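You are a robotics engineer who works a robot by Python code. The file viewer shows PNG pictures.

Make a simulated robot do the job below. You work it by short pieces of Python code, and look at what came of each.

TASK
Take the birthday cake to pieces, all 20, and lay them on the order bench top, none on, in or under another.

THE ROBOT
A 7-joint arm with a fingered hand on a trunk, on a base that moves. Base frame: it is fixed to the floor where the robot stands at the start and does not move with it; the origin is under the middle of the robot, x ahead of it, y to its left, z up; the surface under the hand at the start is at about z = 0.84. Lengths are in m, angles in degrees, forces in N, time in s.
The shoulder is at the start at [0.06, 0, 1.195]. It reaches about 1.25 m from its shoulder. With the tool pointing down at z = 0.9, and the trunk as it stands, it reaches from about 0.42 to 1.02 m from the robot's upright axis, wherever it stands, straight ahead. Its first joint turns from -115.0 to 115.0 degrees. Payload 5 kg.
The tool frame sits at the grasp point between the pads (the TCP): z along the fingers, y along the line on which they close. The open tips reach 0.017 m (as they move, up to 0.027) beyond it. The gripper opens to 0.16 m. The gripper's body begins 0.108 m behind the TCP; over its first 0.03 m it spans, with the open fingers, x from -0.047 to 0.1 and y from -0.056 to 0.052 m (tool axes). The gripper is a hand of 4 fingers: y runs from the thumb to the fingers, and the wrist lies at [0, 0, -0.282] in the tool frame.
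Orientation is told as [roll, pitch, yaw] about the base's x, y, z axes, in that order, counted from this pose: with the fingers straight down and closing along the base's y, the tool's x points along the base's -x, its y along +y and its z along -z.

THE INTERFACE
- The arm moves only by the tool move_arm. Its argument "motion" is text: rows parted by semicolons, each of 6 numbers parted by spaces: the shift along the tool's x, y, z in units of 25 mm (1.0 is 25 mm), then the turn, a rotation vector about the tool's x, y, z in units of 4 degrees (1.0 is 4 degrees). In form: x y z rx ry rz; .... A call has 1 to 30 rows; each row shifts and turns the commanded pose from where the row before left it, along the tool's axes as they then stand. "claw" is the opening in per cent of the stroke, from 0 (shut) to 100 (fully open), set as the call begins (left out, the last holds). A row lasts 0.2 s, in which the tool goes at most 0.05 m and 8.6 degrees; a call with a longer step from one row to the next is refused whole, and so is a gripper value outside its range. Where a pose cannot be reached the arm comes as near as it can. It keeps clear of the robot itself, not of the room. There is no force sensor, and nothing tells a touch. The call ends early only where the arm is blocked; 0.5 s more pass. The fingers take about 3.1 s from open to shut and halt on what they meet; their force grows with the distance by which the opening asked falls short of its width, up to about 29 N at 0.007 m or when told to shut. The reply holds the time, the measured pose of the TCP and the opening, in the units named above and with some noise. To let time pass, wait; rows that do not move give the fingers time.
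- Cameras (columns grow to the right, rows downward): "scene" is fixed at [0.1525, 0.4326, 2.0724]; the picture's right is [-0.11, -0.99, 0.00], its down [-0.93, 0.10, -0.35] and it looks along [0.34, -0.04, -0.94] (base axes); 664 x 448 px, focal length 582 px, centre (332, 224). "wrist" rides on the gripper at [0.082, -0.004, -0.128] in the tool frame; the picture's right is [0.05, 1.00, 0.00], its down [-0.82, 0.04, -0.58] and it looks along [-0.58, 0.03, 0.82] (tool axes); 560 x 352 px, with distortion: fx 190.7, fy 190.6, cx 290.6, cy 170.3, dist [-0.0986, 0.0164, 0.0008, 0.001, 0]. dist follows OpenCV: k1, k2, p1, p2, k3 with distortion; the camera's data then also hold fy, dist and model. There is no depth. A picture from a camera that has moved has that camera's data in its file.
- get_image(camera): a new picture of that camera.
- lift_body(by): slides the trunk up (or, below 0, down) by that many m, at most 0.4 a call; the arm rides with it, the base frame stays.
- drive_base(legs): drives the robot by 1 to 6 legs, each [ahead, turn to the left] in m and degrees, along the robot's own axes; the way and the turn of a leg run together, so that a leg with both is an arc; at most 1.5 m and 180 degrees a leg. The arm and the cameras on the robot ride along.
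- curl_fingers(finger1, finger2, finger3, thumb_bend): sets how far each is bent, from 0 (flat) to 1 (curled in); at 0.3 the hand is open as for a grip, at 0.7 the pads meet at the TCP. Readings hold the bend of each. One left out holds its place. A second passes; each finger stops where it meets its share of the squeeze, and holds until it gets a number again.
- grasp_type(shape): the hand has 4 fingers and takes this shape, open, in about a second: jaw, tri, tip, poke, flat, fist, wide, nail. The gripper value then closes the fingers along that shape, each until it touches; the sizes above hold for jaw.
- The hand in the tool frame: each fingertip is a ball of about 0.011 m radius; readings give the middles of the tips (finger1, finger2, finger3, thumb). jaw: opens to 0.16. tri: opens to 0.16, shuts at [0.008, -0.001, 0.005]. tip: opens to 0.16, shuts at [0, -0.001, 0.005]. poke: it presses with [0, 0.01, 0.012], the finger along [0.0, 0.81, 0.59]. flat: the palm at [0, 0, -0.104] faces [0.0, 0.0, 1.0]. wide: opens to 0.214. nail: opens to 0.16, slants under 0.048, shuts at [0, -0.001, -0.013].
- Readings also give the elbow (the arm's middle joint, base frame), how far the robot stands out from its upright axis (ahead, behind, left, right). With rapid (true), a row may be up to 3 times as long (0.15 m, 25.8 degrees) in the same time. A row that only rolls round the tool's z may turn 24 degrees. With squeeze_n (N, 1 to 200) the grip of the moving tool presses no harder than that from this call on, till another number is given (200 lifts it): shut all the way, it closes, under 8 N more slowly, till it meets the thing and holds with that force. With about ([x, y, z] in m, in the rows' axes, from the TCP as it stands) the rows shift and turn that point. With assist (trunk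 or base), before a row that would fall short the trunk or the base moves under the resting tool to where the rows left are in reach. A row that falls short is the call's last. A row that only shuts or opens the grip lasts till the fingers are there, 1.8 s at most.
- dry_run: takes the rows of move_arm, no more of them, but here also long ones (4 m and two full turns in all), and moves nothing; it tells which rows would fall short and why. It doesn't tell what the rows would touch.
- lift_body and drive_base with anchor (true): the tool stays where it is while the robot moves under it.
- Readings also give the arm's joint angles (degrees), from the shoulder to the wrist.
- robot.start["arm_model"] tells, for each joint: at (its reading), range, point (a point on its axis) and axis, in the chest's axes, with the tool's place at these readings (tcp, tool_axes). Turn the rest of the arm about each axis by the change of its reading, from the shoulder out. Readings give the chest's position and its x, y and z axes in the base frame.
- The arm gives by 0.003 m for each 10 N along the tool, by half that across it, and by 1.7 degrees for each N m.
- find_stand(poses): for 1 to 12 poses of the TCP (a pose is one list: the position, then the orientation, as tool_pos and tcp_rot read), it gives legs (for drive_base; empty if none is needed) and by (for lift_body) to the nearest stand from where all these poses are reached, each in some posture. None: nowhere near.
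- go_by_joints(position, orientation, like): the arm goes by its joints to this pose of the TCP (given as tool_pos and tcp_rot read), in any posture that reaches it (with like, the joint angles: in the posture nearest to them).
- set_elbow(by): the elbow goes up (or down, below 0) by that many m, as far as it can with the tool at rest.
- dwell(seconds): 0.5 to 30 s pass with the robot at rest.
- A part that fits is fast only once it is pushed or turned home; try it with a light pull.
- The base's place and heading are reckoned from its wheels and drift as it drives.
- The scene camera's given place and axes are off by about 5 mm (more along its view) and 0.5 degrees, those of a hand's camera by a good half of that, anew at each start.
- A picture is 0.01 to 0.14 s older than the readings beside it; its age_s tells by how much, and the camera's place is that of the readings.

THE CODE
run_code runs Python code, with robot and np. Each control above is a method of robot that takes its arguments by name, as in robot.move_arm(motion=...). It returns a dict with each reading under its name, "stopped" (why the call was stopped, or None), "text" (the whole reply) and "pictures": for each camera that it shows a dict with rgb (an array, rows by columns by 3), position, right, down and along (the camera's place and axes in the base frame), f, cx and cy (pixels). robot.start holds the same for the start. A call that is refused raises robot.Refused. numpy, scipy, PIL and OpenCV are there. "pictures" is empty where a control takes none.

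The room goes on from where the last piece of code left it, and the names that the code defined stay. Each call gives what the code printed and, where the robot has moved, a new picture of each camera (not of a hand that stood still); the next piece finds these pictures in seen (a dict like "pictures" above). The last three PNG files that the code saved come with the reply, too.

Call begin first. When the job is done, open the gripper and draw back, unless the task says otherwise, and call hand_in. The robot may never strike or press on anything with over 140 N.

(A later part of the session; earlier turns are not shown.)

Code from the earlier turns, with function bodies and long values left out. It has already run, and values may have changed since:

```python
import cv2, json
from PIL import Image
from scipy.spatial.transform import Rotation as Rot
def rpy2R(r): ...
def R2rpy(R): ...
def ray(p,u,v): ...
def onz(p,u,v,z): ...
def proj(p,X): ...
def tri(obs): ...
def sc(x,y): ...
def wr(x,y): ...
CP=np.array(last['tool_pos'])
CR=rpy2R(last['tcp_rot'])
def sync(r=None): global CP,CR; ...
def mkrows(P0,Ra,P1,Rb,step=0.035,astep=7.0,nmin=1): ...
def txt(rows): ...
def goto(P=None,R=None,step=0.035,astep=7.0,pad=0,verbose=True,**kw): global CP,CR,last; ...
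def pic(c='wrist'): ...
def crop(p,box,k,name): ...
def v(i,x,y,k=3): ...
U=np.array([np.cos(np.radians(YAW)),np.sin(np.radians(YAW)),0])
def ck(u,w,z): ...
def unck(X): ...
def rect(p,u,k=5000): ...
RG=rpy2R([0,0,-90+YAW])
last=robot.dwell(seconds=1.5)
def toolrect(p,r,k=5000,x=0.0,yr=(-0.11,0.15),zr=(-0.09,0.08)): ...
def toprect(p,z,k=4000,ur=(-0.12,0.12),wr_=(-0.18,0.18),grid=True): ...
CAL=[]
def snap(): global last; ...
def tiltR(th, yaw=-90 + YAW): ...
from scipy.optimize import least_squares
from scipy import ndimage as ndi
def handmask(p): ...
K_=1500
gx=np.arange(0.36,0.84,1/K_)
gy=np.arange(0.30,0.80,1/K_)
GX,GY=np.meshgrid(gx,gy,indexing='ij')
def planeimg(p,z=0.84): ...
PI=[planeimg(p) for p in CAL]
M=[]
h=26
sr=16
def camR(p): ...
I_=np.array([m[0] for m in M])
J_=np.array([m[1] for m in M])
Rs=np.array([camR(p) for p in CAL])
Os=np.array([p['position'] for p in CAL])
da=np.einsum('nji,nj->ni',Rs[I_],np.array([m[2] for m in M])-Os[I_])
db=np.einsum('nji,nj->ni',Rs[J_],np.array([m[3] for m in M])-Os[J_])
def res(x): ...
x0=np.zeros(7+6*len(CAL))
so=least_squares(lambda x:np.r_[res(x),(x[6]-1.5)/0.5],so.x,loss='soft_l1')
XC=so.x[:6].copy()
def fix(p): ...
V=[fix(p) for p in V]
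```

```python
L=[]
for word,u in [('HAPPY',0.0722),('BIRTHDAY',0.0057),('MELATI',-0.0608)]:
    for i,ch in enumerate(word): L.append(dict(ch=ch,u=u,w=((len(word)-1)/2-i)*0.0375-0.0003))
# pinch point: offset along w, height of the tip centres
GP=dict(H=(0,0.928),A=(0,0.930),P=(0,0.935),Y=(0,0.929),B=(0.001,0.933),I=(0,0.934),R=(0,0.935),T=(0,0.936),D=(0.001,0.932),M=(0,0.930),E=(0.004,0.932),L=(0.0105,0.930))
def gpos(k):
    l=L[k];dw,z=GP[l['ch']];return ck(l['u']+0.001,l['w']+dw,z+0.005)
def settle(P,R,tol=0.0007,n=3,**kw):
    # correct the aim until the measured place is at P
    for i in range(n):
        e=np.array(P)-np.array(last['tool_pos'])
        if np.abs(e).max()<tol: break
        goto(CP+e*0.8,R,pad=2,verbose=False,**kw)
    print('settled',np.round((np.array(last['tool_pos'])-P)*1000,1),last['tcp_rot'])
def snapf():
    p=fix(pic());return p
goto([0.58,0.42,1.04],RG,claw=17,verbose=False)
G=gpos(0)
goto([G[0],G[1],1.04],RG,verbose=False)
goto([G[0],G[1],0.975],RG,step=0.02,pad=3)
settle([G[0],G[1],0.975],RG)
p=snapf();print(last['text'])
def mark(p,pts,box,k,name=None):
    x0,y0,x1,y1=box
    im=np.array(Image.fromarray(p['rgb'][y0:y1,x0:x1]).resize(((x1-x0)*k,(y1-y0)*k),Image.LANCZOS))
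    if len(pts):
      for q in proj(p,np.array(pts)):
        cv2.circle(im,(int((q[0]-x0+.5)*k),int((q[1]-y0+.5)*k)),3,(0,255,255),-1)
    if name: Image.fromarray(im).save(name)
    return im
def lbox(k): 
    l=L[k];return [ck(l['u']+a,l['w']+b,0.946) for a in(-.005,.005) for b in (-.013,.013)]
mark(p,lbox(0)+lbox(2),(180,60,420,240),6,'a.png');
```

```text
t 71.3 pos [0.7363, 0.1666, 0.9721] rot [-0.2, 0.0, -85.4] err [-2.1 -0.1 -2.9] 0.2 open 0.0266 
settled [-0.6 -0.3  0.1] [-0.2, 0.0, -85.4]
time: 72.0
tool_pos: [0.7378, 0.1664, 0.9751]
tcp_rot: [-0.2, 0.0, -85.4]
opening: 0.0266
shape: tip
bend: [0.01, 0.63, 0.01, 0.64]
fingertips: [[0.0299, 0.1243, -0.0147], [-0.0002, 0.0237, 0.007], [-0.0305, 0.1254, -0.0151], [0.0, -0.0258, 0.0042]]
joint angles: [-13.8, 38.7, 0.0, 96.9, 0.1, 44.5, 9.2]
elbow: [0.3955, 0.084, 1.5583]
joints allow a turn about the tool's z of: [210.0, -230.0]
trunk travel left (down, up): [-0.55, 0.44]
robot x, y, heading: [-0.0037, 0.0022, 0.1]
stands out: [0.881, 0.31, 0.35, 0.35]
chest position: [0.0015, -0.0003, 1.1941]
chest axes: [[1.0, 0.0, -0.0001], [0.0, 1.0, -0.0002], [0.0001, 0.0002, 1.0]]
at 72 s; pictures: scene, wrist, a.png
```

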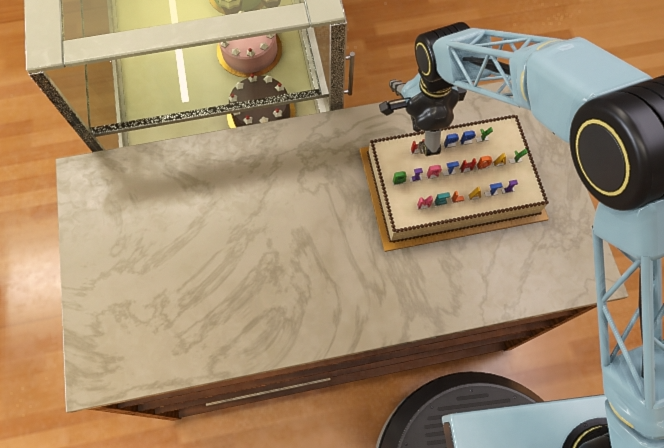

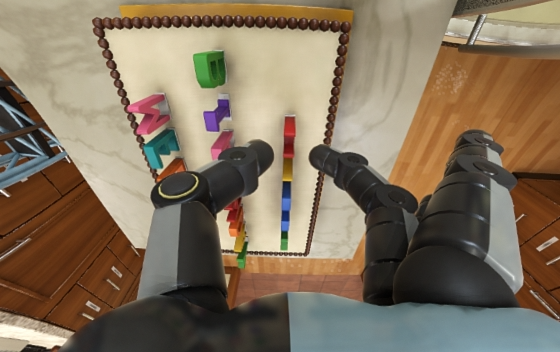

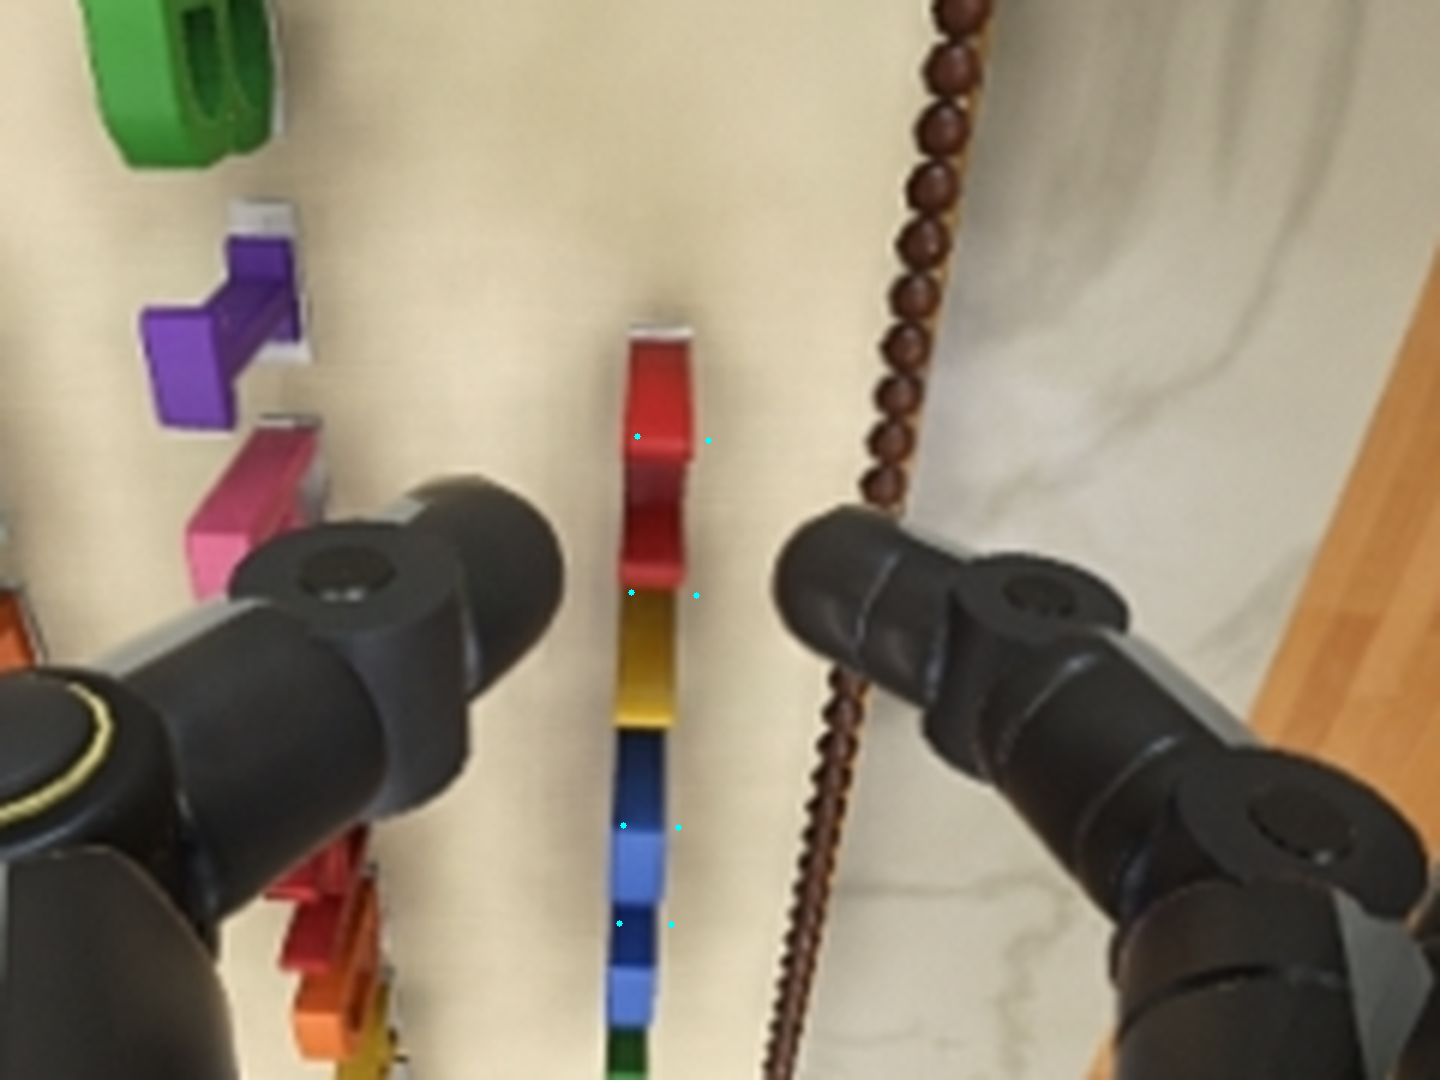

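```python
off=CP-np.array([G[0],G[1],0.975]);print(off)
G2=G-0.002*U
goto([G2[0]+off[0],G2[1]+off[1],0.96],RG,step=0.01,verbose=False)
goto(G2+off,RG,step=0.008,pad=3)
settle(G2,RG)
p1=snapf()
goto(claw=0,squeeze_n=12,pad=4);print(last['fingertips'],last['bend'])
p2=snapf()
Image.fromarray(np.vstack([mark(p1,lbox(0),(180,100,420,220),6),mark(p2,lbox(0),(180,100,420,220),6)])).save('a.png')
```

```text
[0.00170644 0.00011737 0.00232   ]
t 74.3 pos [0.7354, 0.1669, 0.9353] rot [-0.2, 0.0, -85.5] err [-2.7  0.2 -0. ] 0.3 open 0.0266 
settled [-0.  -0.5  0.6] [-0.2, 0.0, -85.4]
t 77.5 pos [0.7362, 0.1661, 0.9335] rot [-0.2, 0.0, -85.4] err [-2.8 -0.3  0. ] 0.2 open 0.0061 
[[0.0301, 0.1037, 0.0019], [0.0003, 0.0136, 0.0057], [-0.0302, 0.1049, 0.0009], [-0.0002, -0.0132, 0.0032]] [0.2, 0.69, 0.2, 0.69]
at 78 s; pictures: scene, wrist, a.png
```

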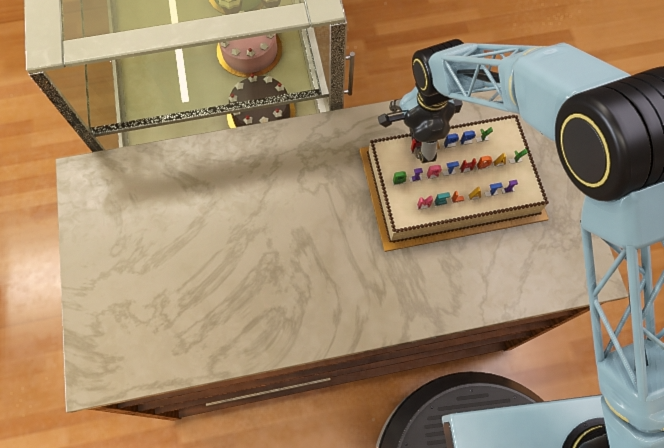

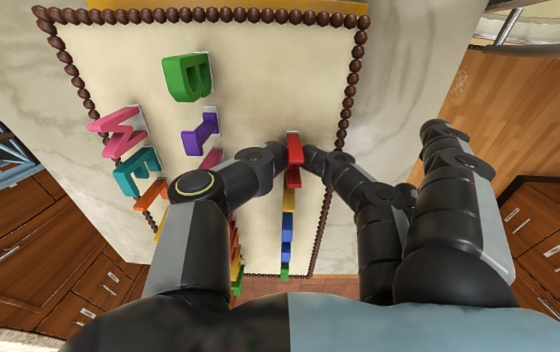

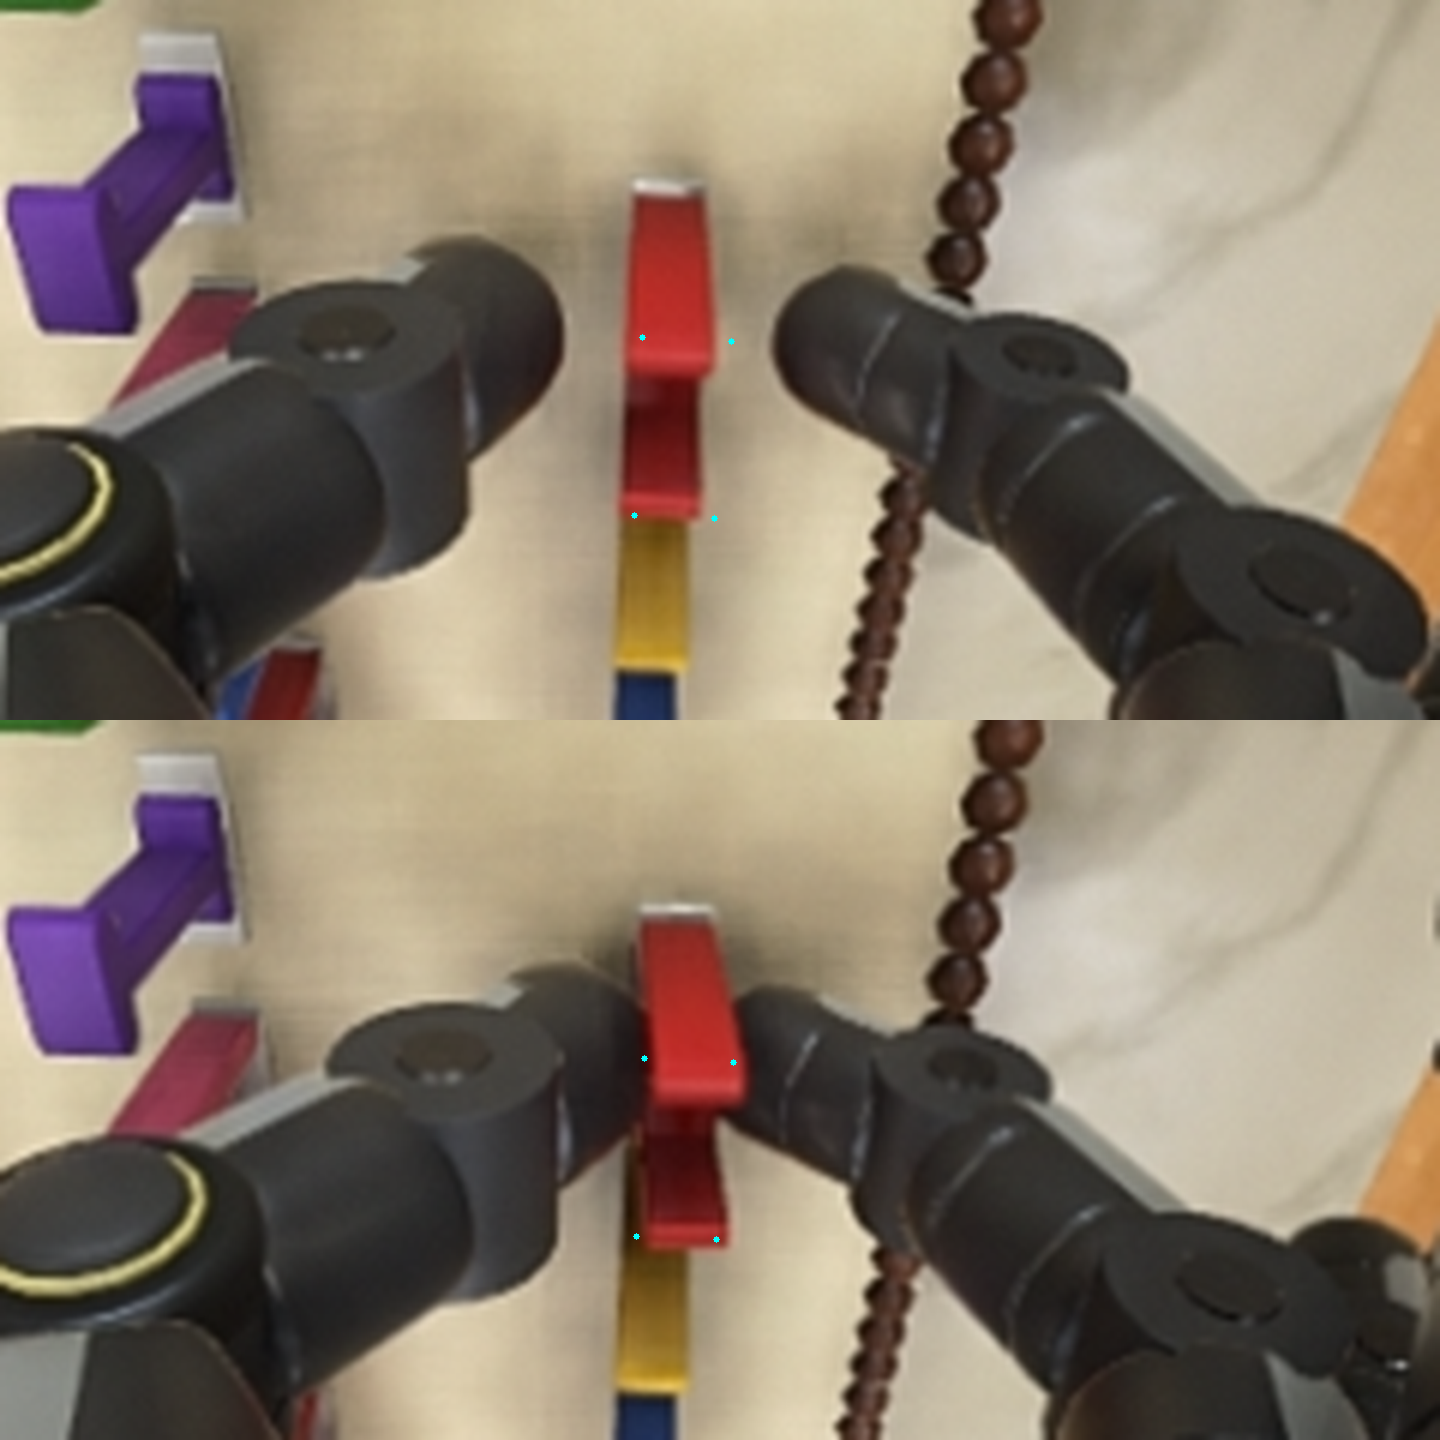

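```python
goto(CP+[0.001,0,0.008],step=0.002,pad=1);p1=snapf()
goto(CP+[0,0,0.012],step=0.003,pad=1);p2=snapf()
print(last['fingertips'])
Image.fromarray(np.vstack([mark(p1,[],(180,100,420,220),6),mark(p2,[],(180,100,420,220),6)])).save('a.png')
```

```text
t 79.1 pos [0.739, 0.166, 0.9399] rot [-0.2, 0.0, -85.4] err [-1.  -0.4 -1.6] 0.2 open 0.0062 
t 80.4 pos [0.7373, 0.1666, 0.9529] rot [-0.1, 0.0, -85.4] err [-2.7  0.2 -0.6] 0.1 open 0.0062 
[[0.0302, 0.0989, 0.0031], [0.0003, 0.0136, 0.0057], [-0.0301, 0.0987, 0.0036], [-0.0002, -0.0132, 0.0032]]
at 80 s; pictures: scene, wrist, a.png
```

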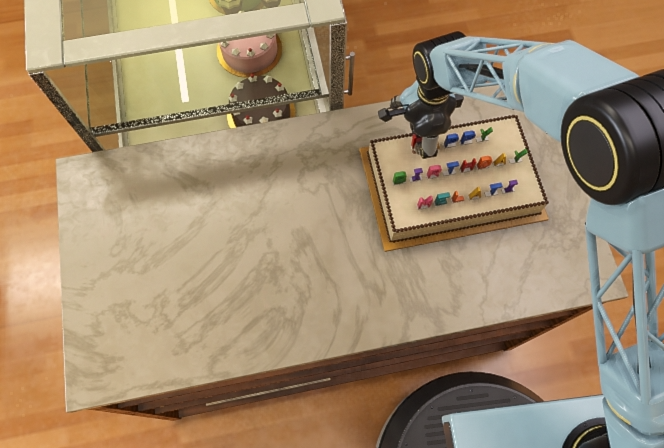

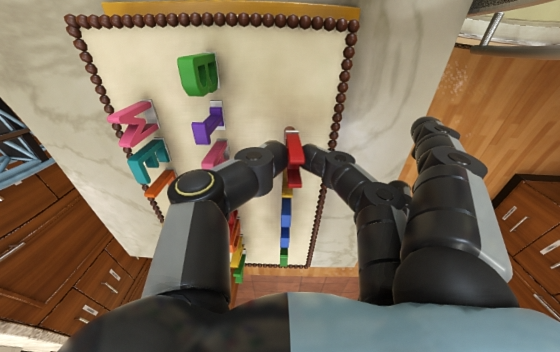

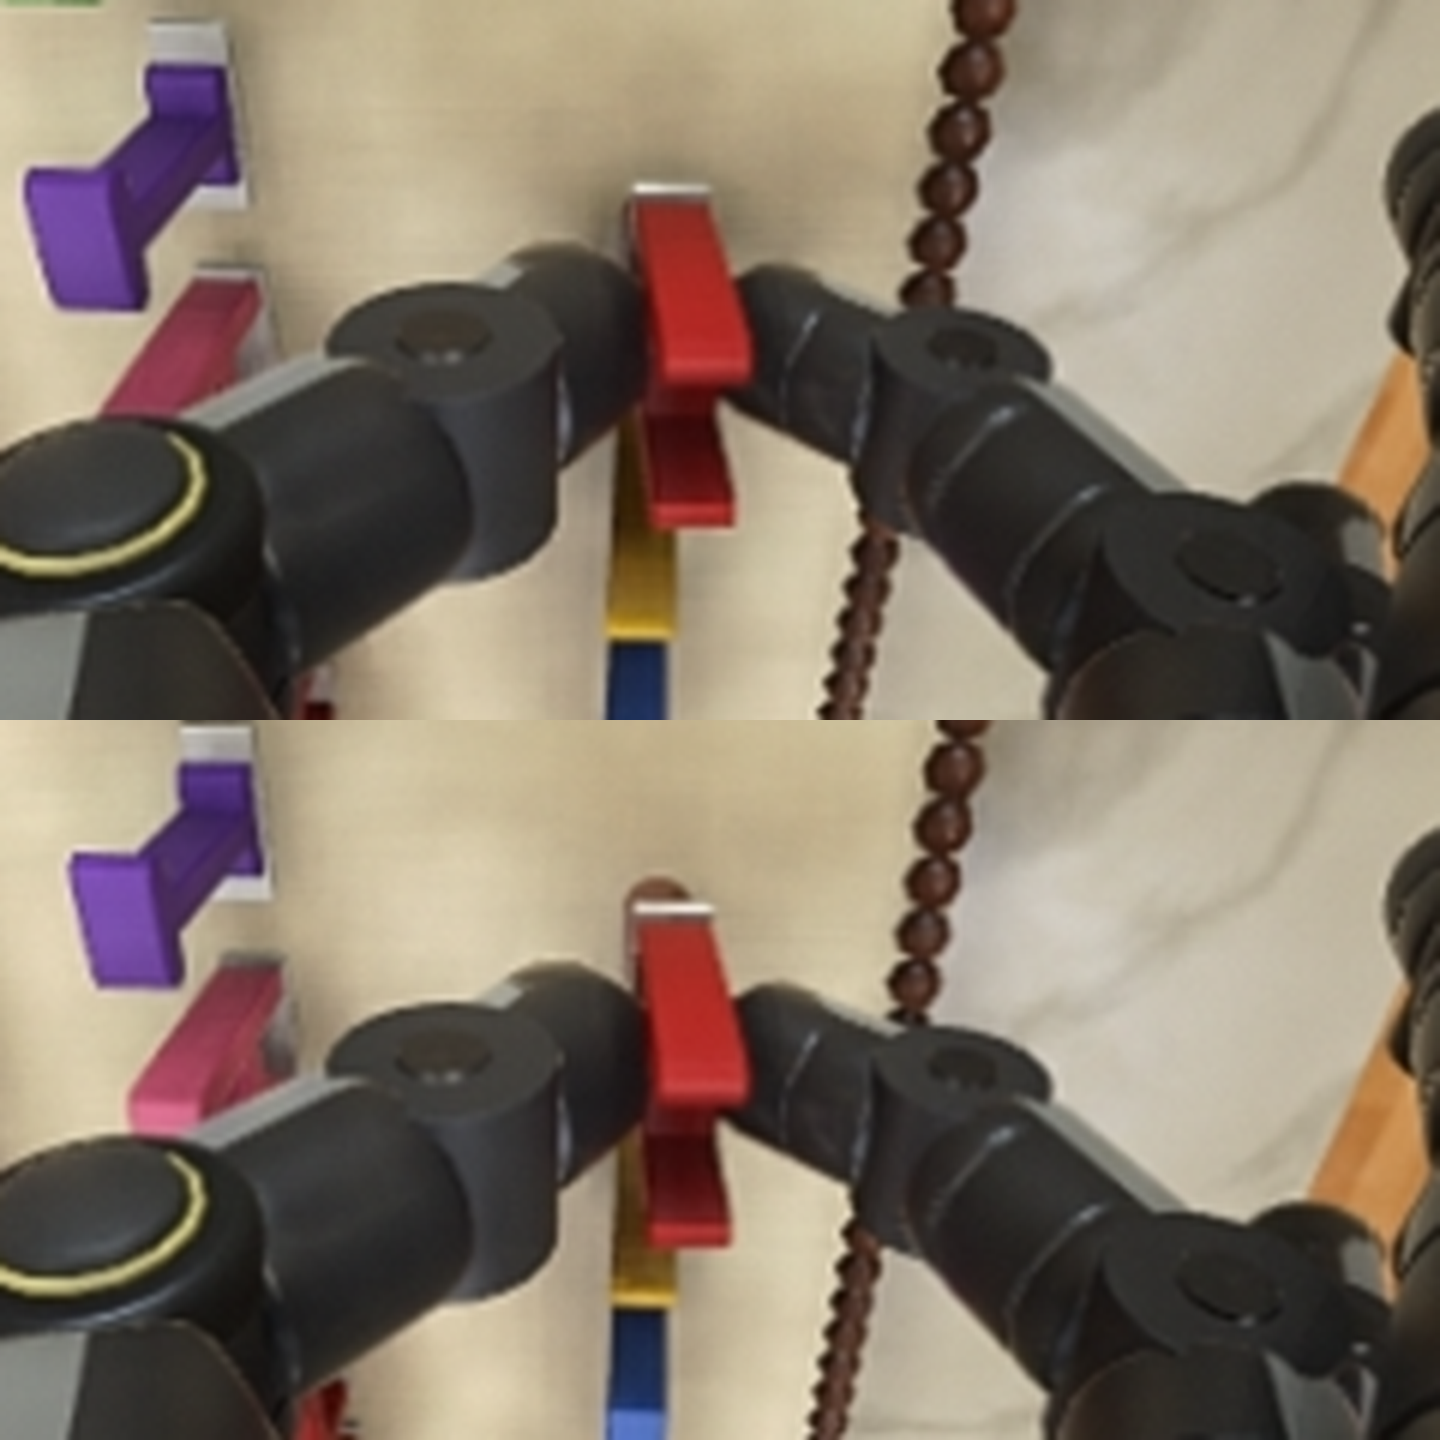

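```python
goto(CP+[0,0,0.03],step=0.005,verbose=False)
goto([CP[0],CP[1],1.04],step=0.02);p1=snapf()
goto([0.56,0.42,1.04],verbose=False)
goto([0.56,0.50,0.98],tiltR(45),pad=3);p2=snapf();ps=pic('scene');print(last['text'])
Image.fromarray(np.vstack([mark(p1,[],(180,80,420,200),6),mark(p2,[],(180,80,420,200),6)])).save('a.png')
q=proj(ps,CP)[0].astype(int);mark(ps,[],(q[0]-50,q[1]-50,q[0]+50,q[1]+50),10,'b.png');
```

```text
t 83.1 pos [0.7374, 0.1663, 1.0374] rot [-0.1, 0.0, -85.4] err [-2.6 -0.1 -2.6] 0.1 open 0.0062 
t 88.0 pos [0.5601, 0.5001, 0.98] rot [44.8, -0.1, -85.5] err [0.1 0.1 0. ] 0.3 open 0.0062 
time: 88.0
tool_pos: [0.5601, 0.5001, 0.98]
tcp_rot: [44.8, -0.1, -85.5]
opening: 0.0062
shape: tip
bend: [0.23, 0.69, 0.23, 0.69]
fingertips: [[0.0302, 0.0989, 0.0031], [0.0003, 0.0136, 0.0057], [-0.0301, 0.0987, 0.0036], [-0.0002, -0.0132, 0.0032]]
joint angles: [-98.0, 49.5, -51.0, 117.7, -51.4, 3.3, 113.5]
elbow: [0.0397, 0.3975, 1.4967]
joints allow a turn about the tool's z of: [170.0, -310.0]
trunk travel left (down, up): [-0.55, 0.44]
robot x, y, heading: [-0.0037, 0.0022, 0.1]
stands out: [0.649, 0.31, 0.599, 0.35]
chest position: [0.0003, 0.0006, 1.1948]
chest axes: [[1.0, 0.0001, 0.0], [-0.0001, 1.0, -0.0003], [0.0, 0.0003, 1.0]]
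at 88 s; pictures: scene, wrist, a.png, b.png
```

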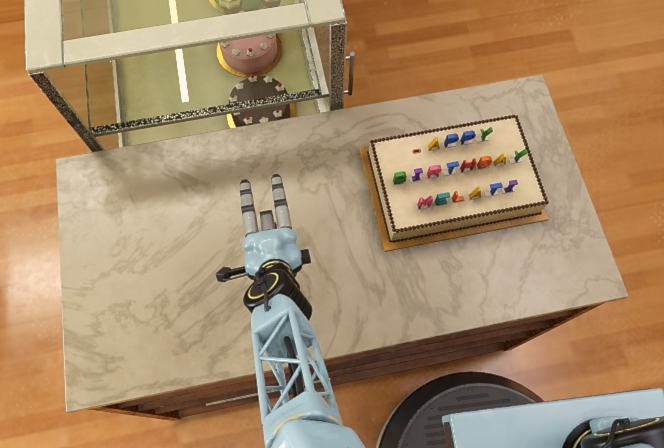

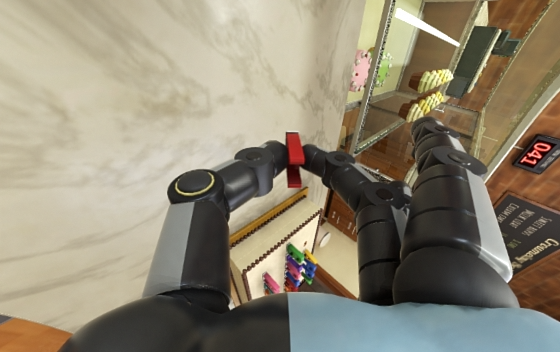

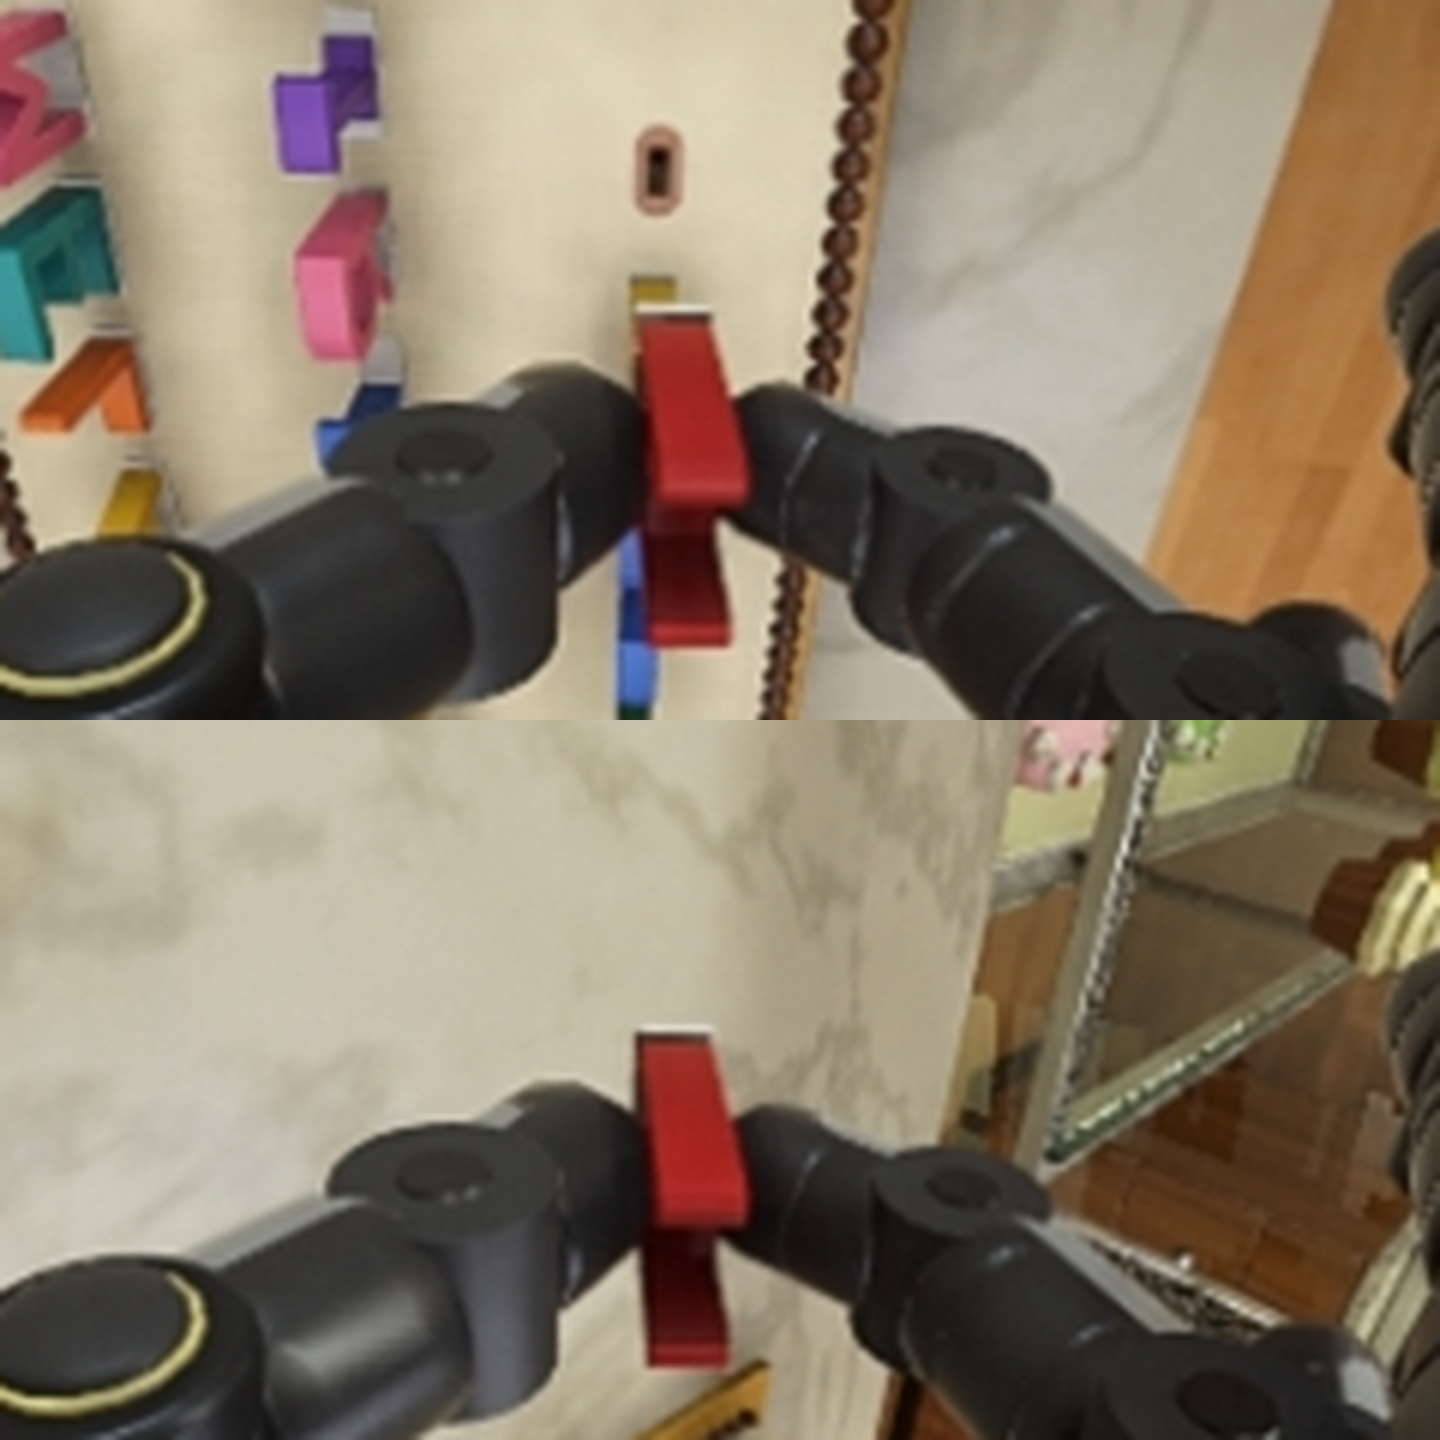

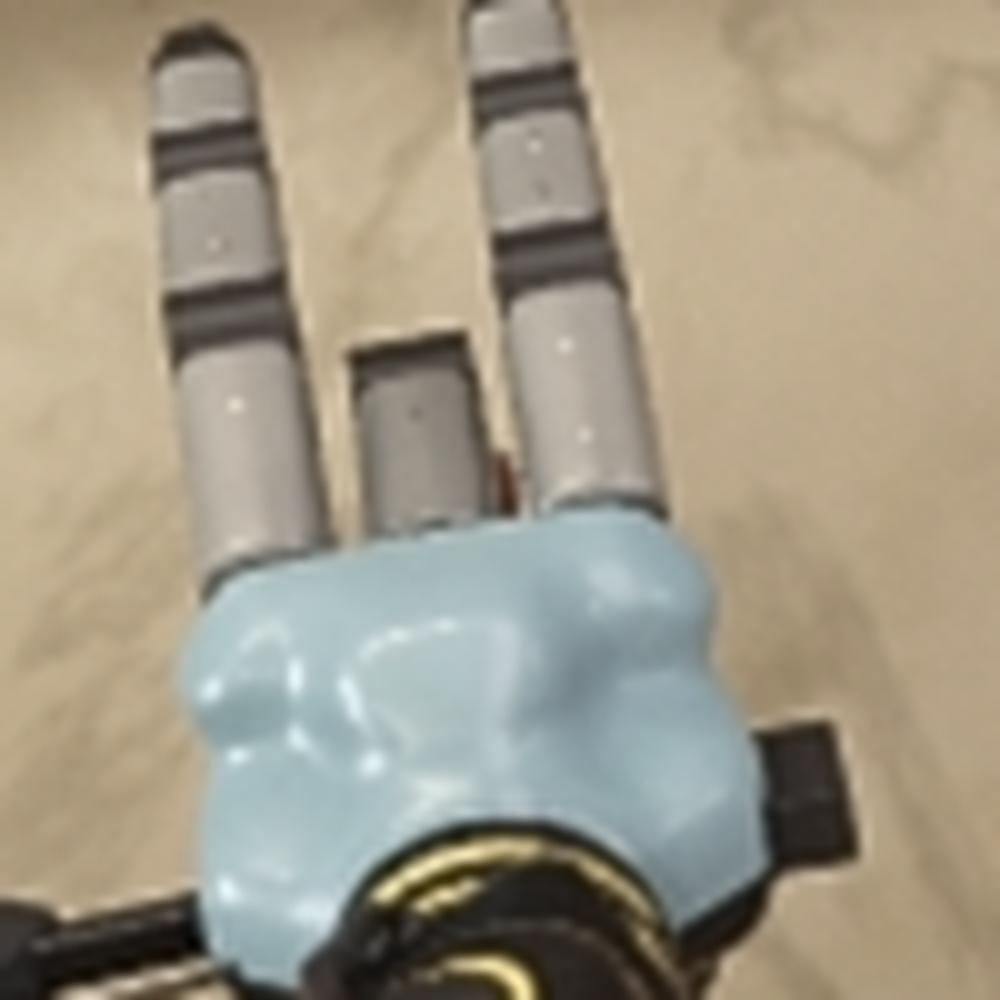

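```python
goto([0.56,0.50,1.02],RG);print(last['joint angles'],last['elbow'])
Rv=RG@Rot.from_euler('y',55,degrees=True).as_matrix();print(Rv[:,2])
goto([0.56,0.55,1.08],Rv,pad=3);print(last['joint angles'],last['elbow'])
ps=pic('scene')
q=proj(ps,CP)[0].astype(int);mark(ps,[CP+CR@[0,0,z] for z in (0,0.03,0.06)],(q[0]-50,q[1]-50,q[0]+50,q[1]+50),10,'b.png');
```

```text
t 90.5 pos [0.5597, 0.5009, 1.0199] rot [-0.2, -0.2, -85.4] err [-0.3  0.9 -0.1] 0.3 open 0.0062 
[-39.7, 36.7, 7.5, 94.3, -6.0, 49.7, 44.9] [0.3126, 0.2188, 1.5693]
[-0.0671201   0.81639755 -0.57357644]
t 93.1 pos [0.559, 0.5498, 1.0776] rot [0.1, 55.0, -85.3] err [-1.  -0.2 -2.4] 0.1 open 0.0062 
[8.2, 46.0, 53.2, 111.8, 52.4, 18.1, -26.0] [0.4372, -0.0171, 1.5214]
at 93 s; pictures: scene, wrist, b.png
```

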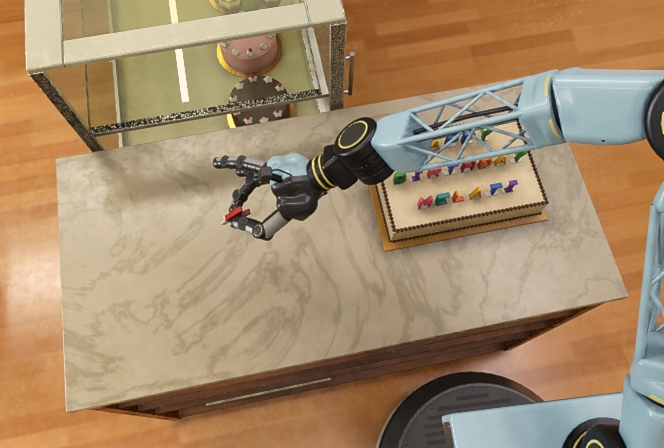

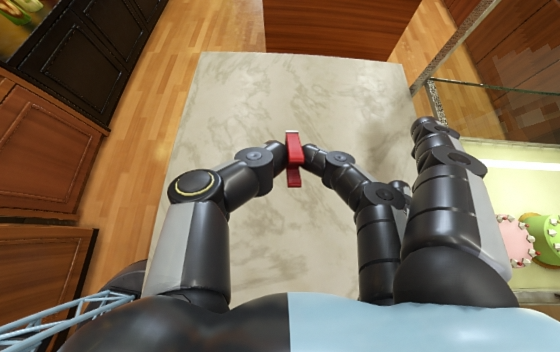

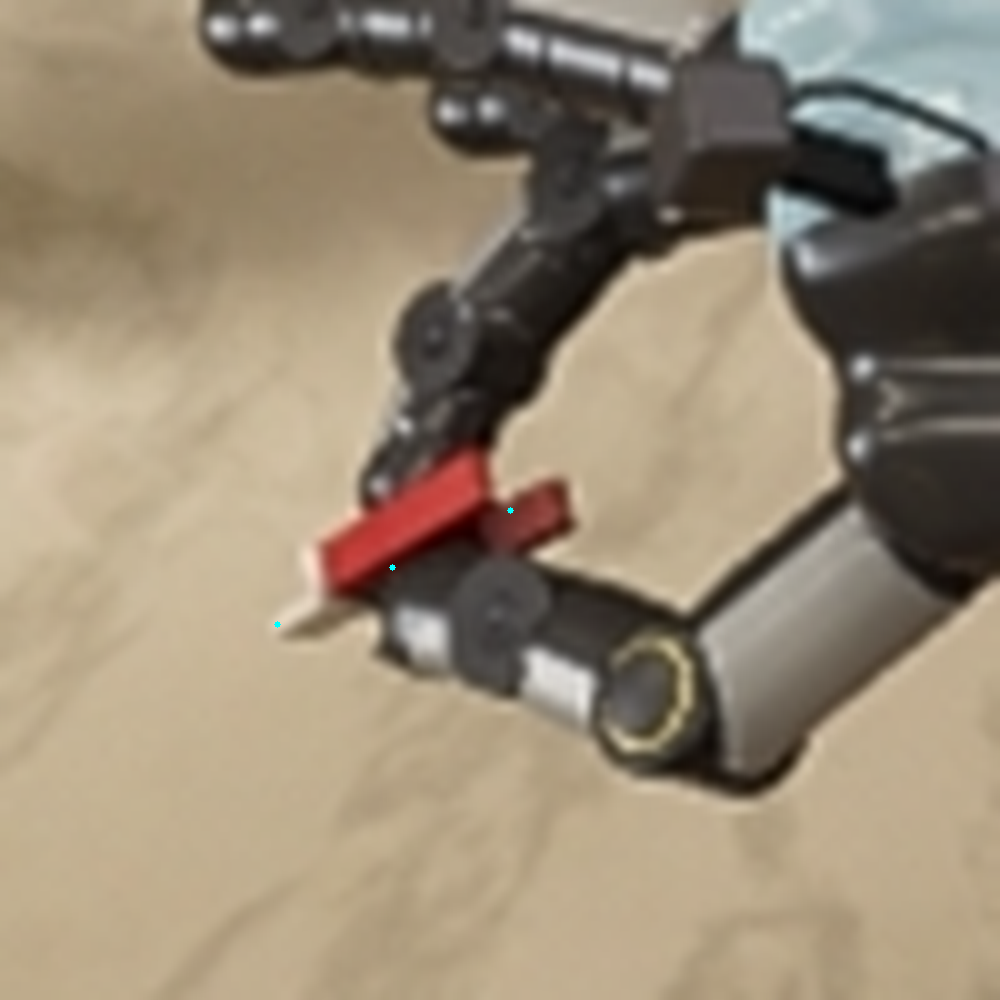

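```python
RT=tiltR(45)
SP=[(u,0.29+0.062*j) for u,n in[(0.05,7),(-0.06,6),(-0.17,6)] for j in range(n)]
goto([0.58,0.46,1.03],RG,verbose=False)
goto(ck(*SP[0],0.97),RT,verbose=False)
goto(ck(*SP[0],0.90),RT,step=0.015,pad=2);print(last['joint angles'],last['elbow'])
ims=[]
for z in [0.889,0.885,0.882,0.879]:
    goto(ck(*SP[0],z),RT,step=0.003,pad=2);p=snapf()
    ims.append(mark(p,[],(230,105,350,205),6))
Image.fromarray(np.vstack([np.hstack(ims[:2]),np.hstack(ims[2:])])).save('a.png')
```

```text
t 98.6 pos [0.6973, 0.3793, 0.8987] rot [45.1, -0.3, -85.5] err [-0.4 -0.1 -1.3] 0.4 open 0.0052 
[-78.1, 58.5, -48.3, 116.8, -15.7, -15.7, 70.6] [0.1823, 0.4228, 1.4336]
t 99.9 pos [0.6956, 0.3785, 0.8875] rot [45.0, -0.3, -85.5] err [-2.1 -0.9 -1.5] 0.4 open 0.0052 
t 100.8 pos [0.6949, 0.3783, 0.8832] rot [45.0, -0.3, -85.5] err [-2.8 -1.1 -1.8] 0.4 open 0.0052 
t 101.7 pos [0.6963, 0.379, 0.8813] rot [45.0, -0.3, -85.5] err [-1.4 -0.4 -0.7] 0.4 open 0.0052 
t 102.6 pos [0.697, 0.3802, 0.877] rot [45.0, -0.3, -85.5] err [-0.7  0.8 -2. ] 0.4 open 0.0052
at 103 s; pictures: scene, wrist, a.png
```

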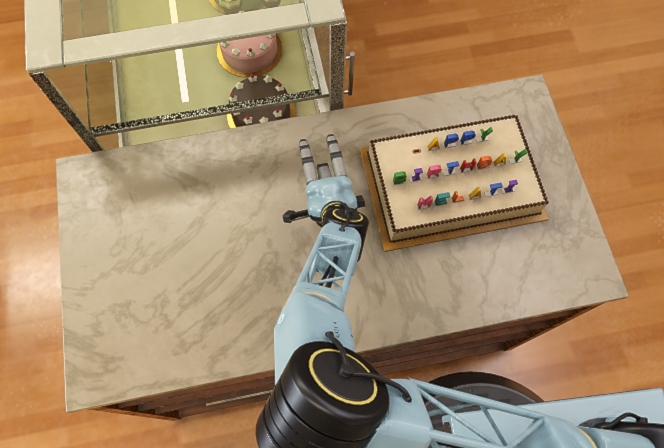

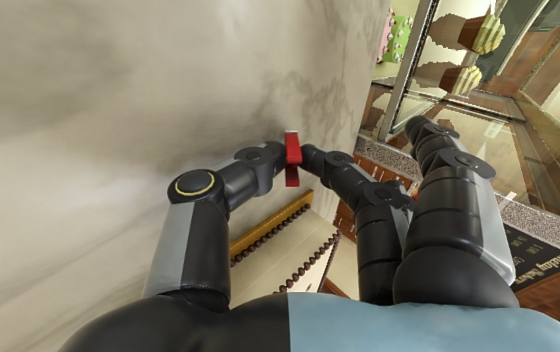

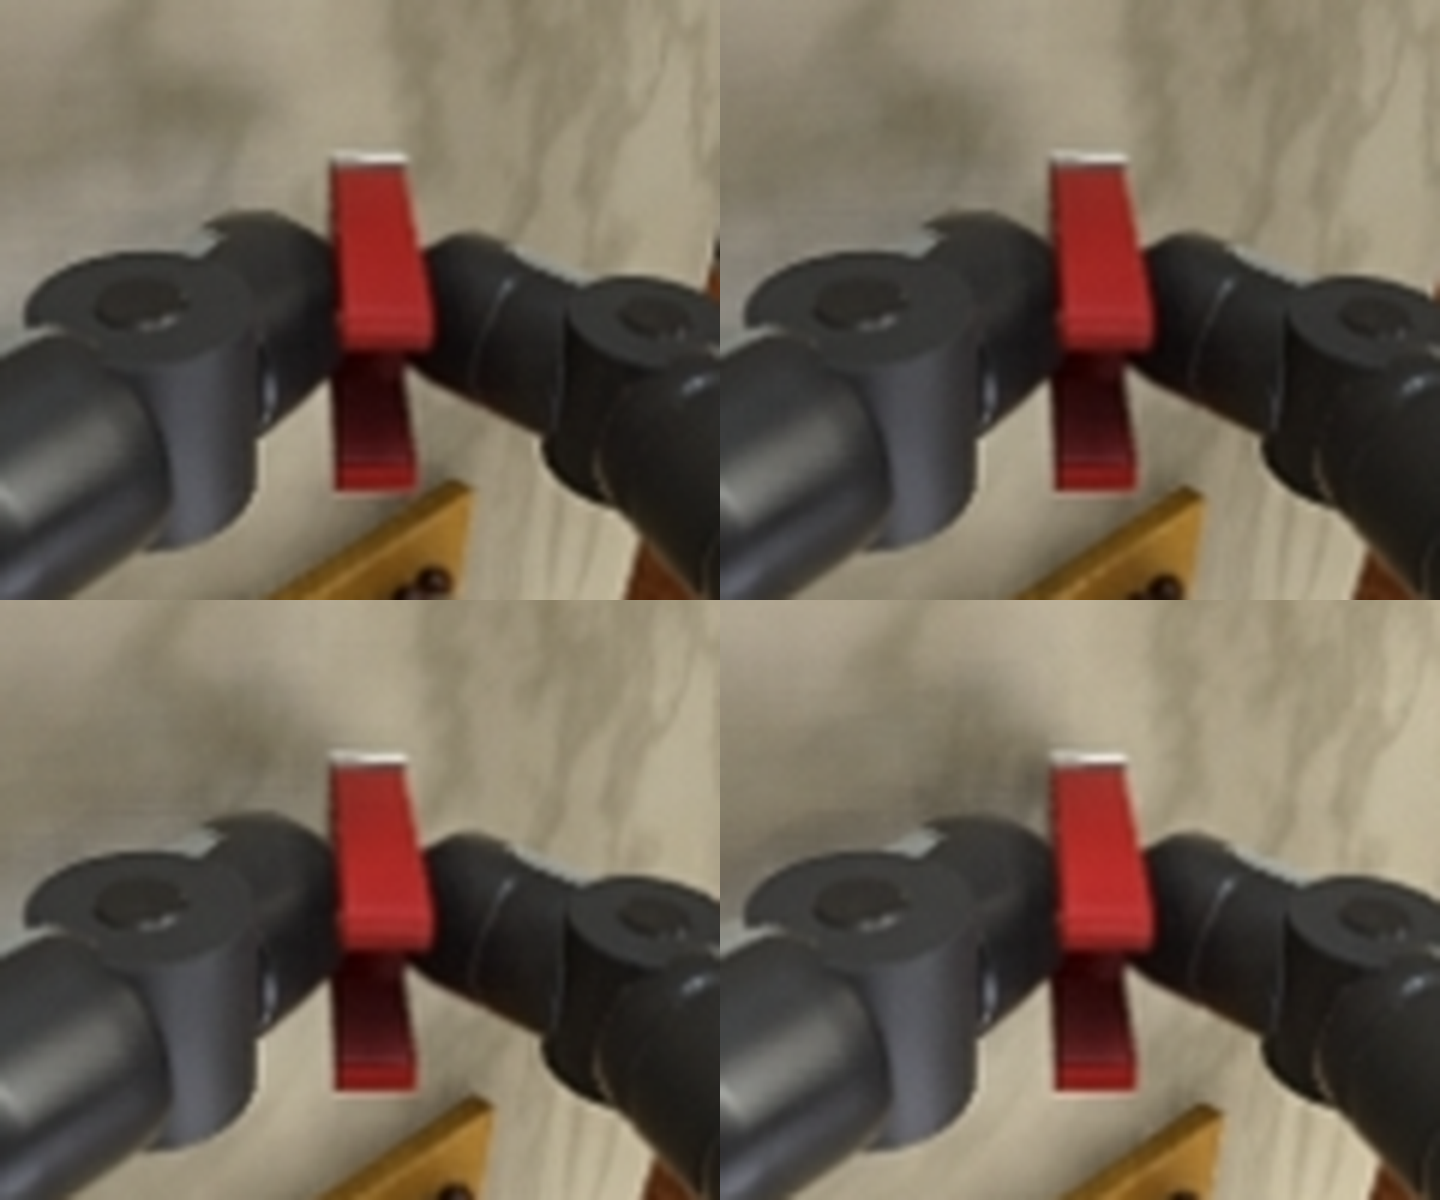

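```python
ims=[]
goto(claw=11,pad=2);p=snapf();ims.append(mark(p,[],(210,95,370,215),5))
goto(claw=19,pad=2);p=snapf();ims.append(mark(p,[],(210,95,370,215),5));print(last['fingertips'])
Image.fromarray(np.hstack(ims[:2])).save('a.png')
```

```text
t 104.5 pos [0.697, 0.3801, 0.877] rot [45.0, -0.3, -85.5] err [-0.7  0.7 -2. ] 0.4 open 0.0189 
t 105.7 pos [0.697, 0.3801, 0.877] rot [45.0, -0.3, -85.5] err [-0.7  0.7 -2. ] 0.4 open 0.0311 
[[0.0296, 0.1253, -0.015], [0.0009, 0.0256, 0.0064], [-0.0297, 0.1252, -0.0152], [0.0004, -0.0279, 0.0046]]
at 106 s; pictures: scene, wrist, a.png
```

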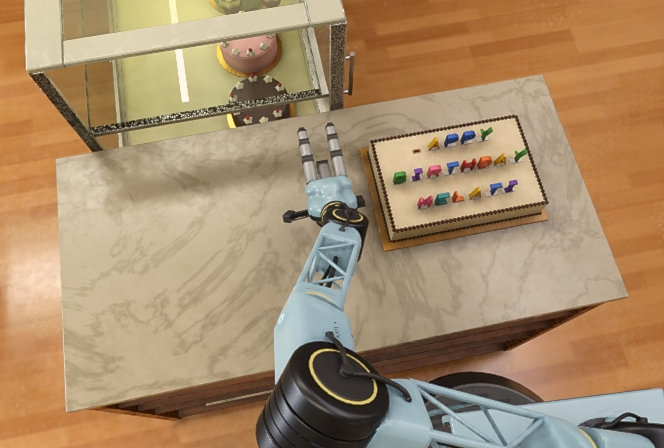

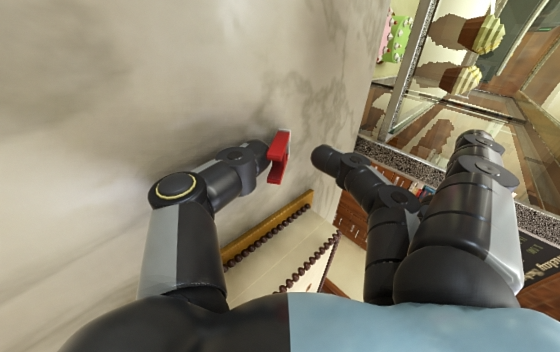

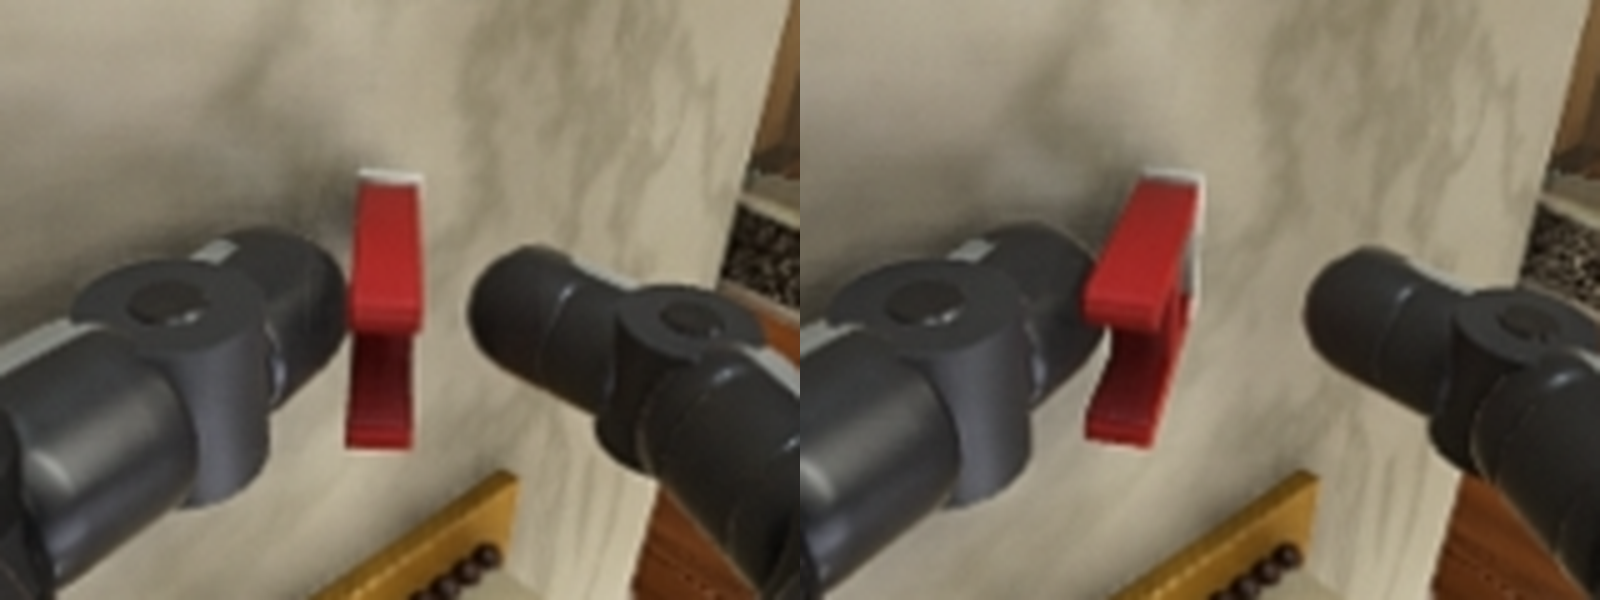

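```python
ims=[]
goto(CP+[0,0,0.001],verbose=False)
for i in range(4):
    goto(CP-0.011*U,step=0.003);p=snapf();ims.append(mark(p,[],(210,95,370,215),5))
Image.fromarray(np.vstack([np.hstack(ims[:2]),np.hstack(ims[2:])])).save('a.png')
```

```text
t 107.5 pos [0.6857, 0.3786, 0.8779] rot [45.0, -0.3, -85.5] err [-1.   0.1 -2.1] 0.4 open 0.0311 
t 108.6 pos [0.6754, 0.3774, 0.8787] rot [45.1, -0.3, -85.5] err [-0.3 -0.2 -1.3] 0.4 open 0.0311 
t 109.6 pos [0.6644, 0.3776, 0.8775] rot [45.1, -0.3, -85.5] err [-0.4  0.9 -2.5] 0.4 open 0.0311 
t 110.9 pos [0.6554, 0.3774, 0.8782] rot [45.0, -0.2, -85.6] err [ 1.6  1.6 -1.8] 0.4 open 0.0311
at 111 s; pictures: scene, wrist, a.png
```

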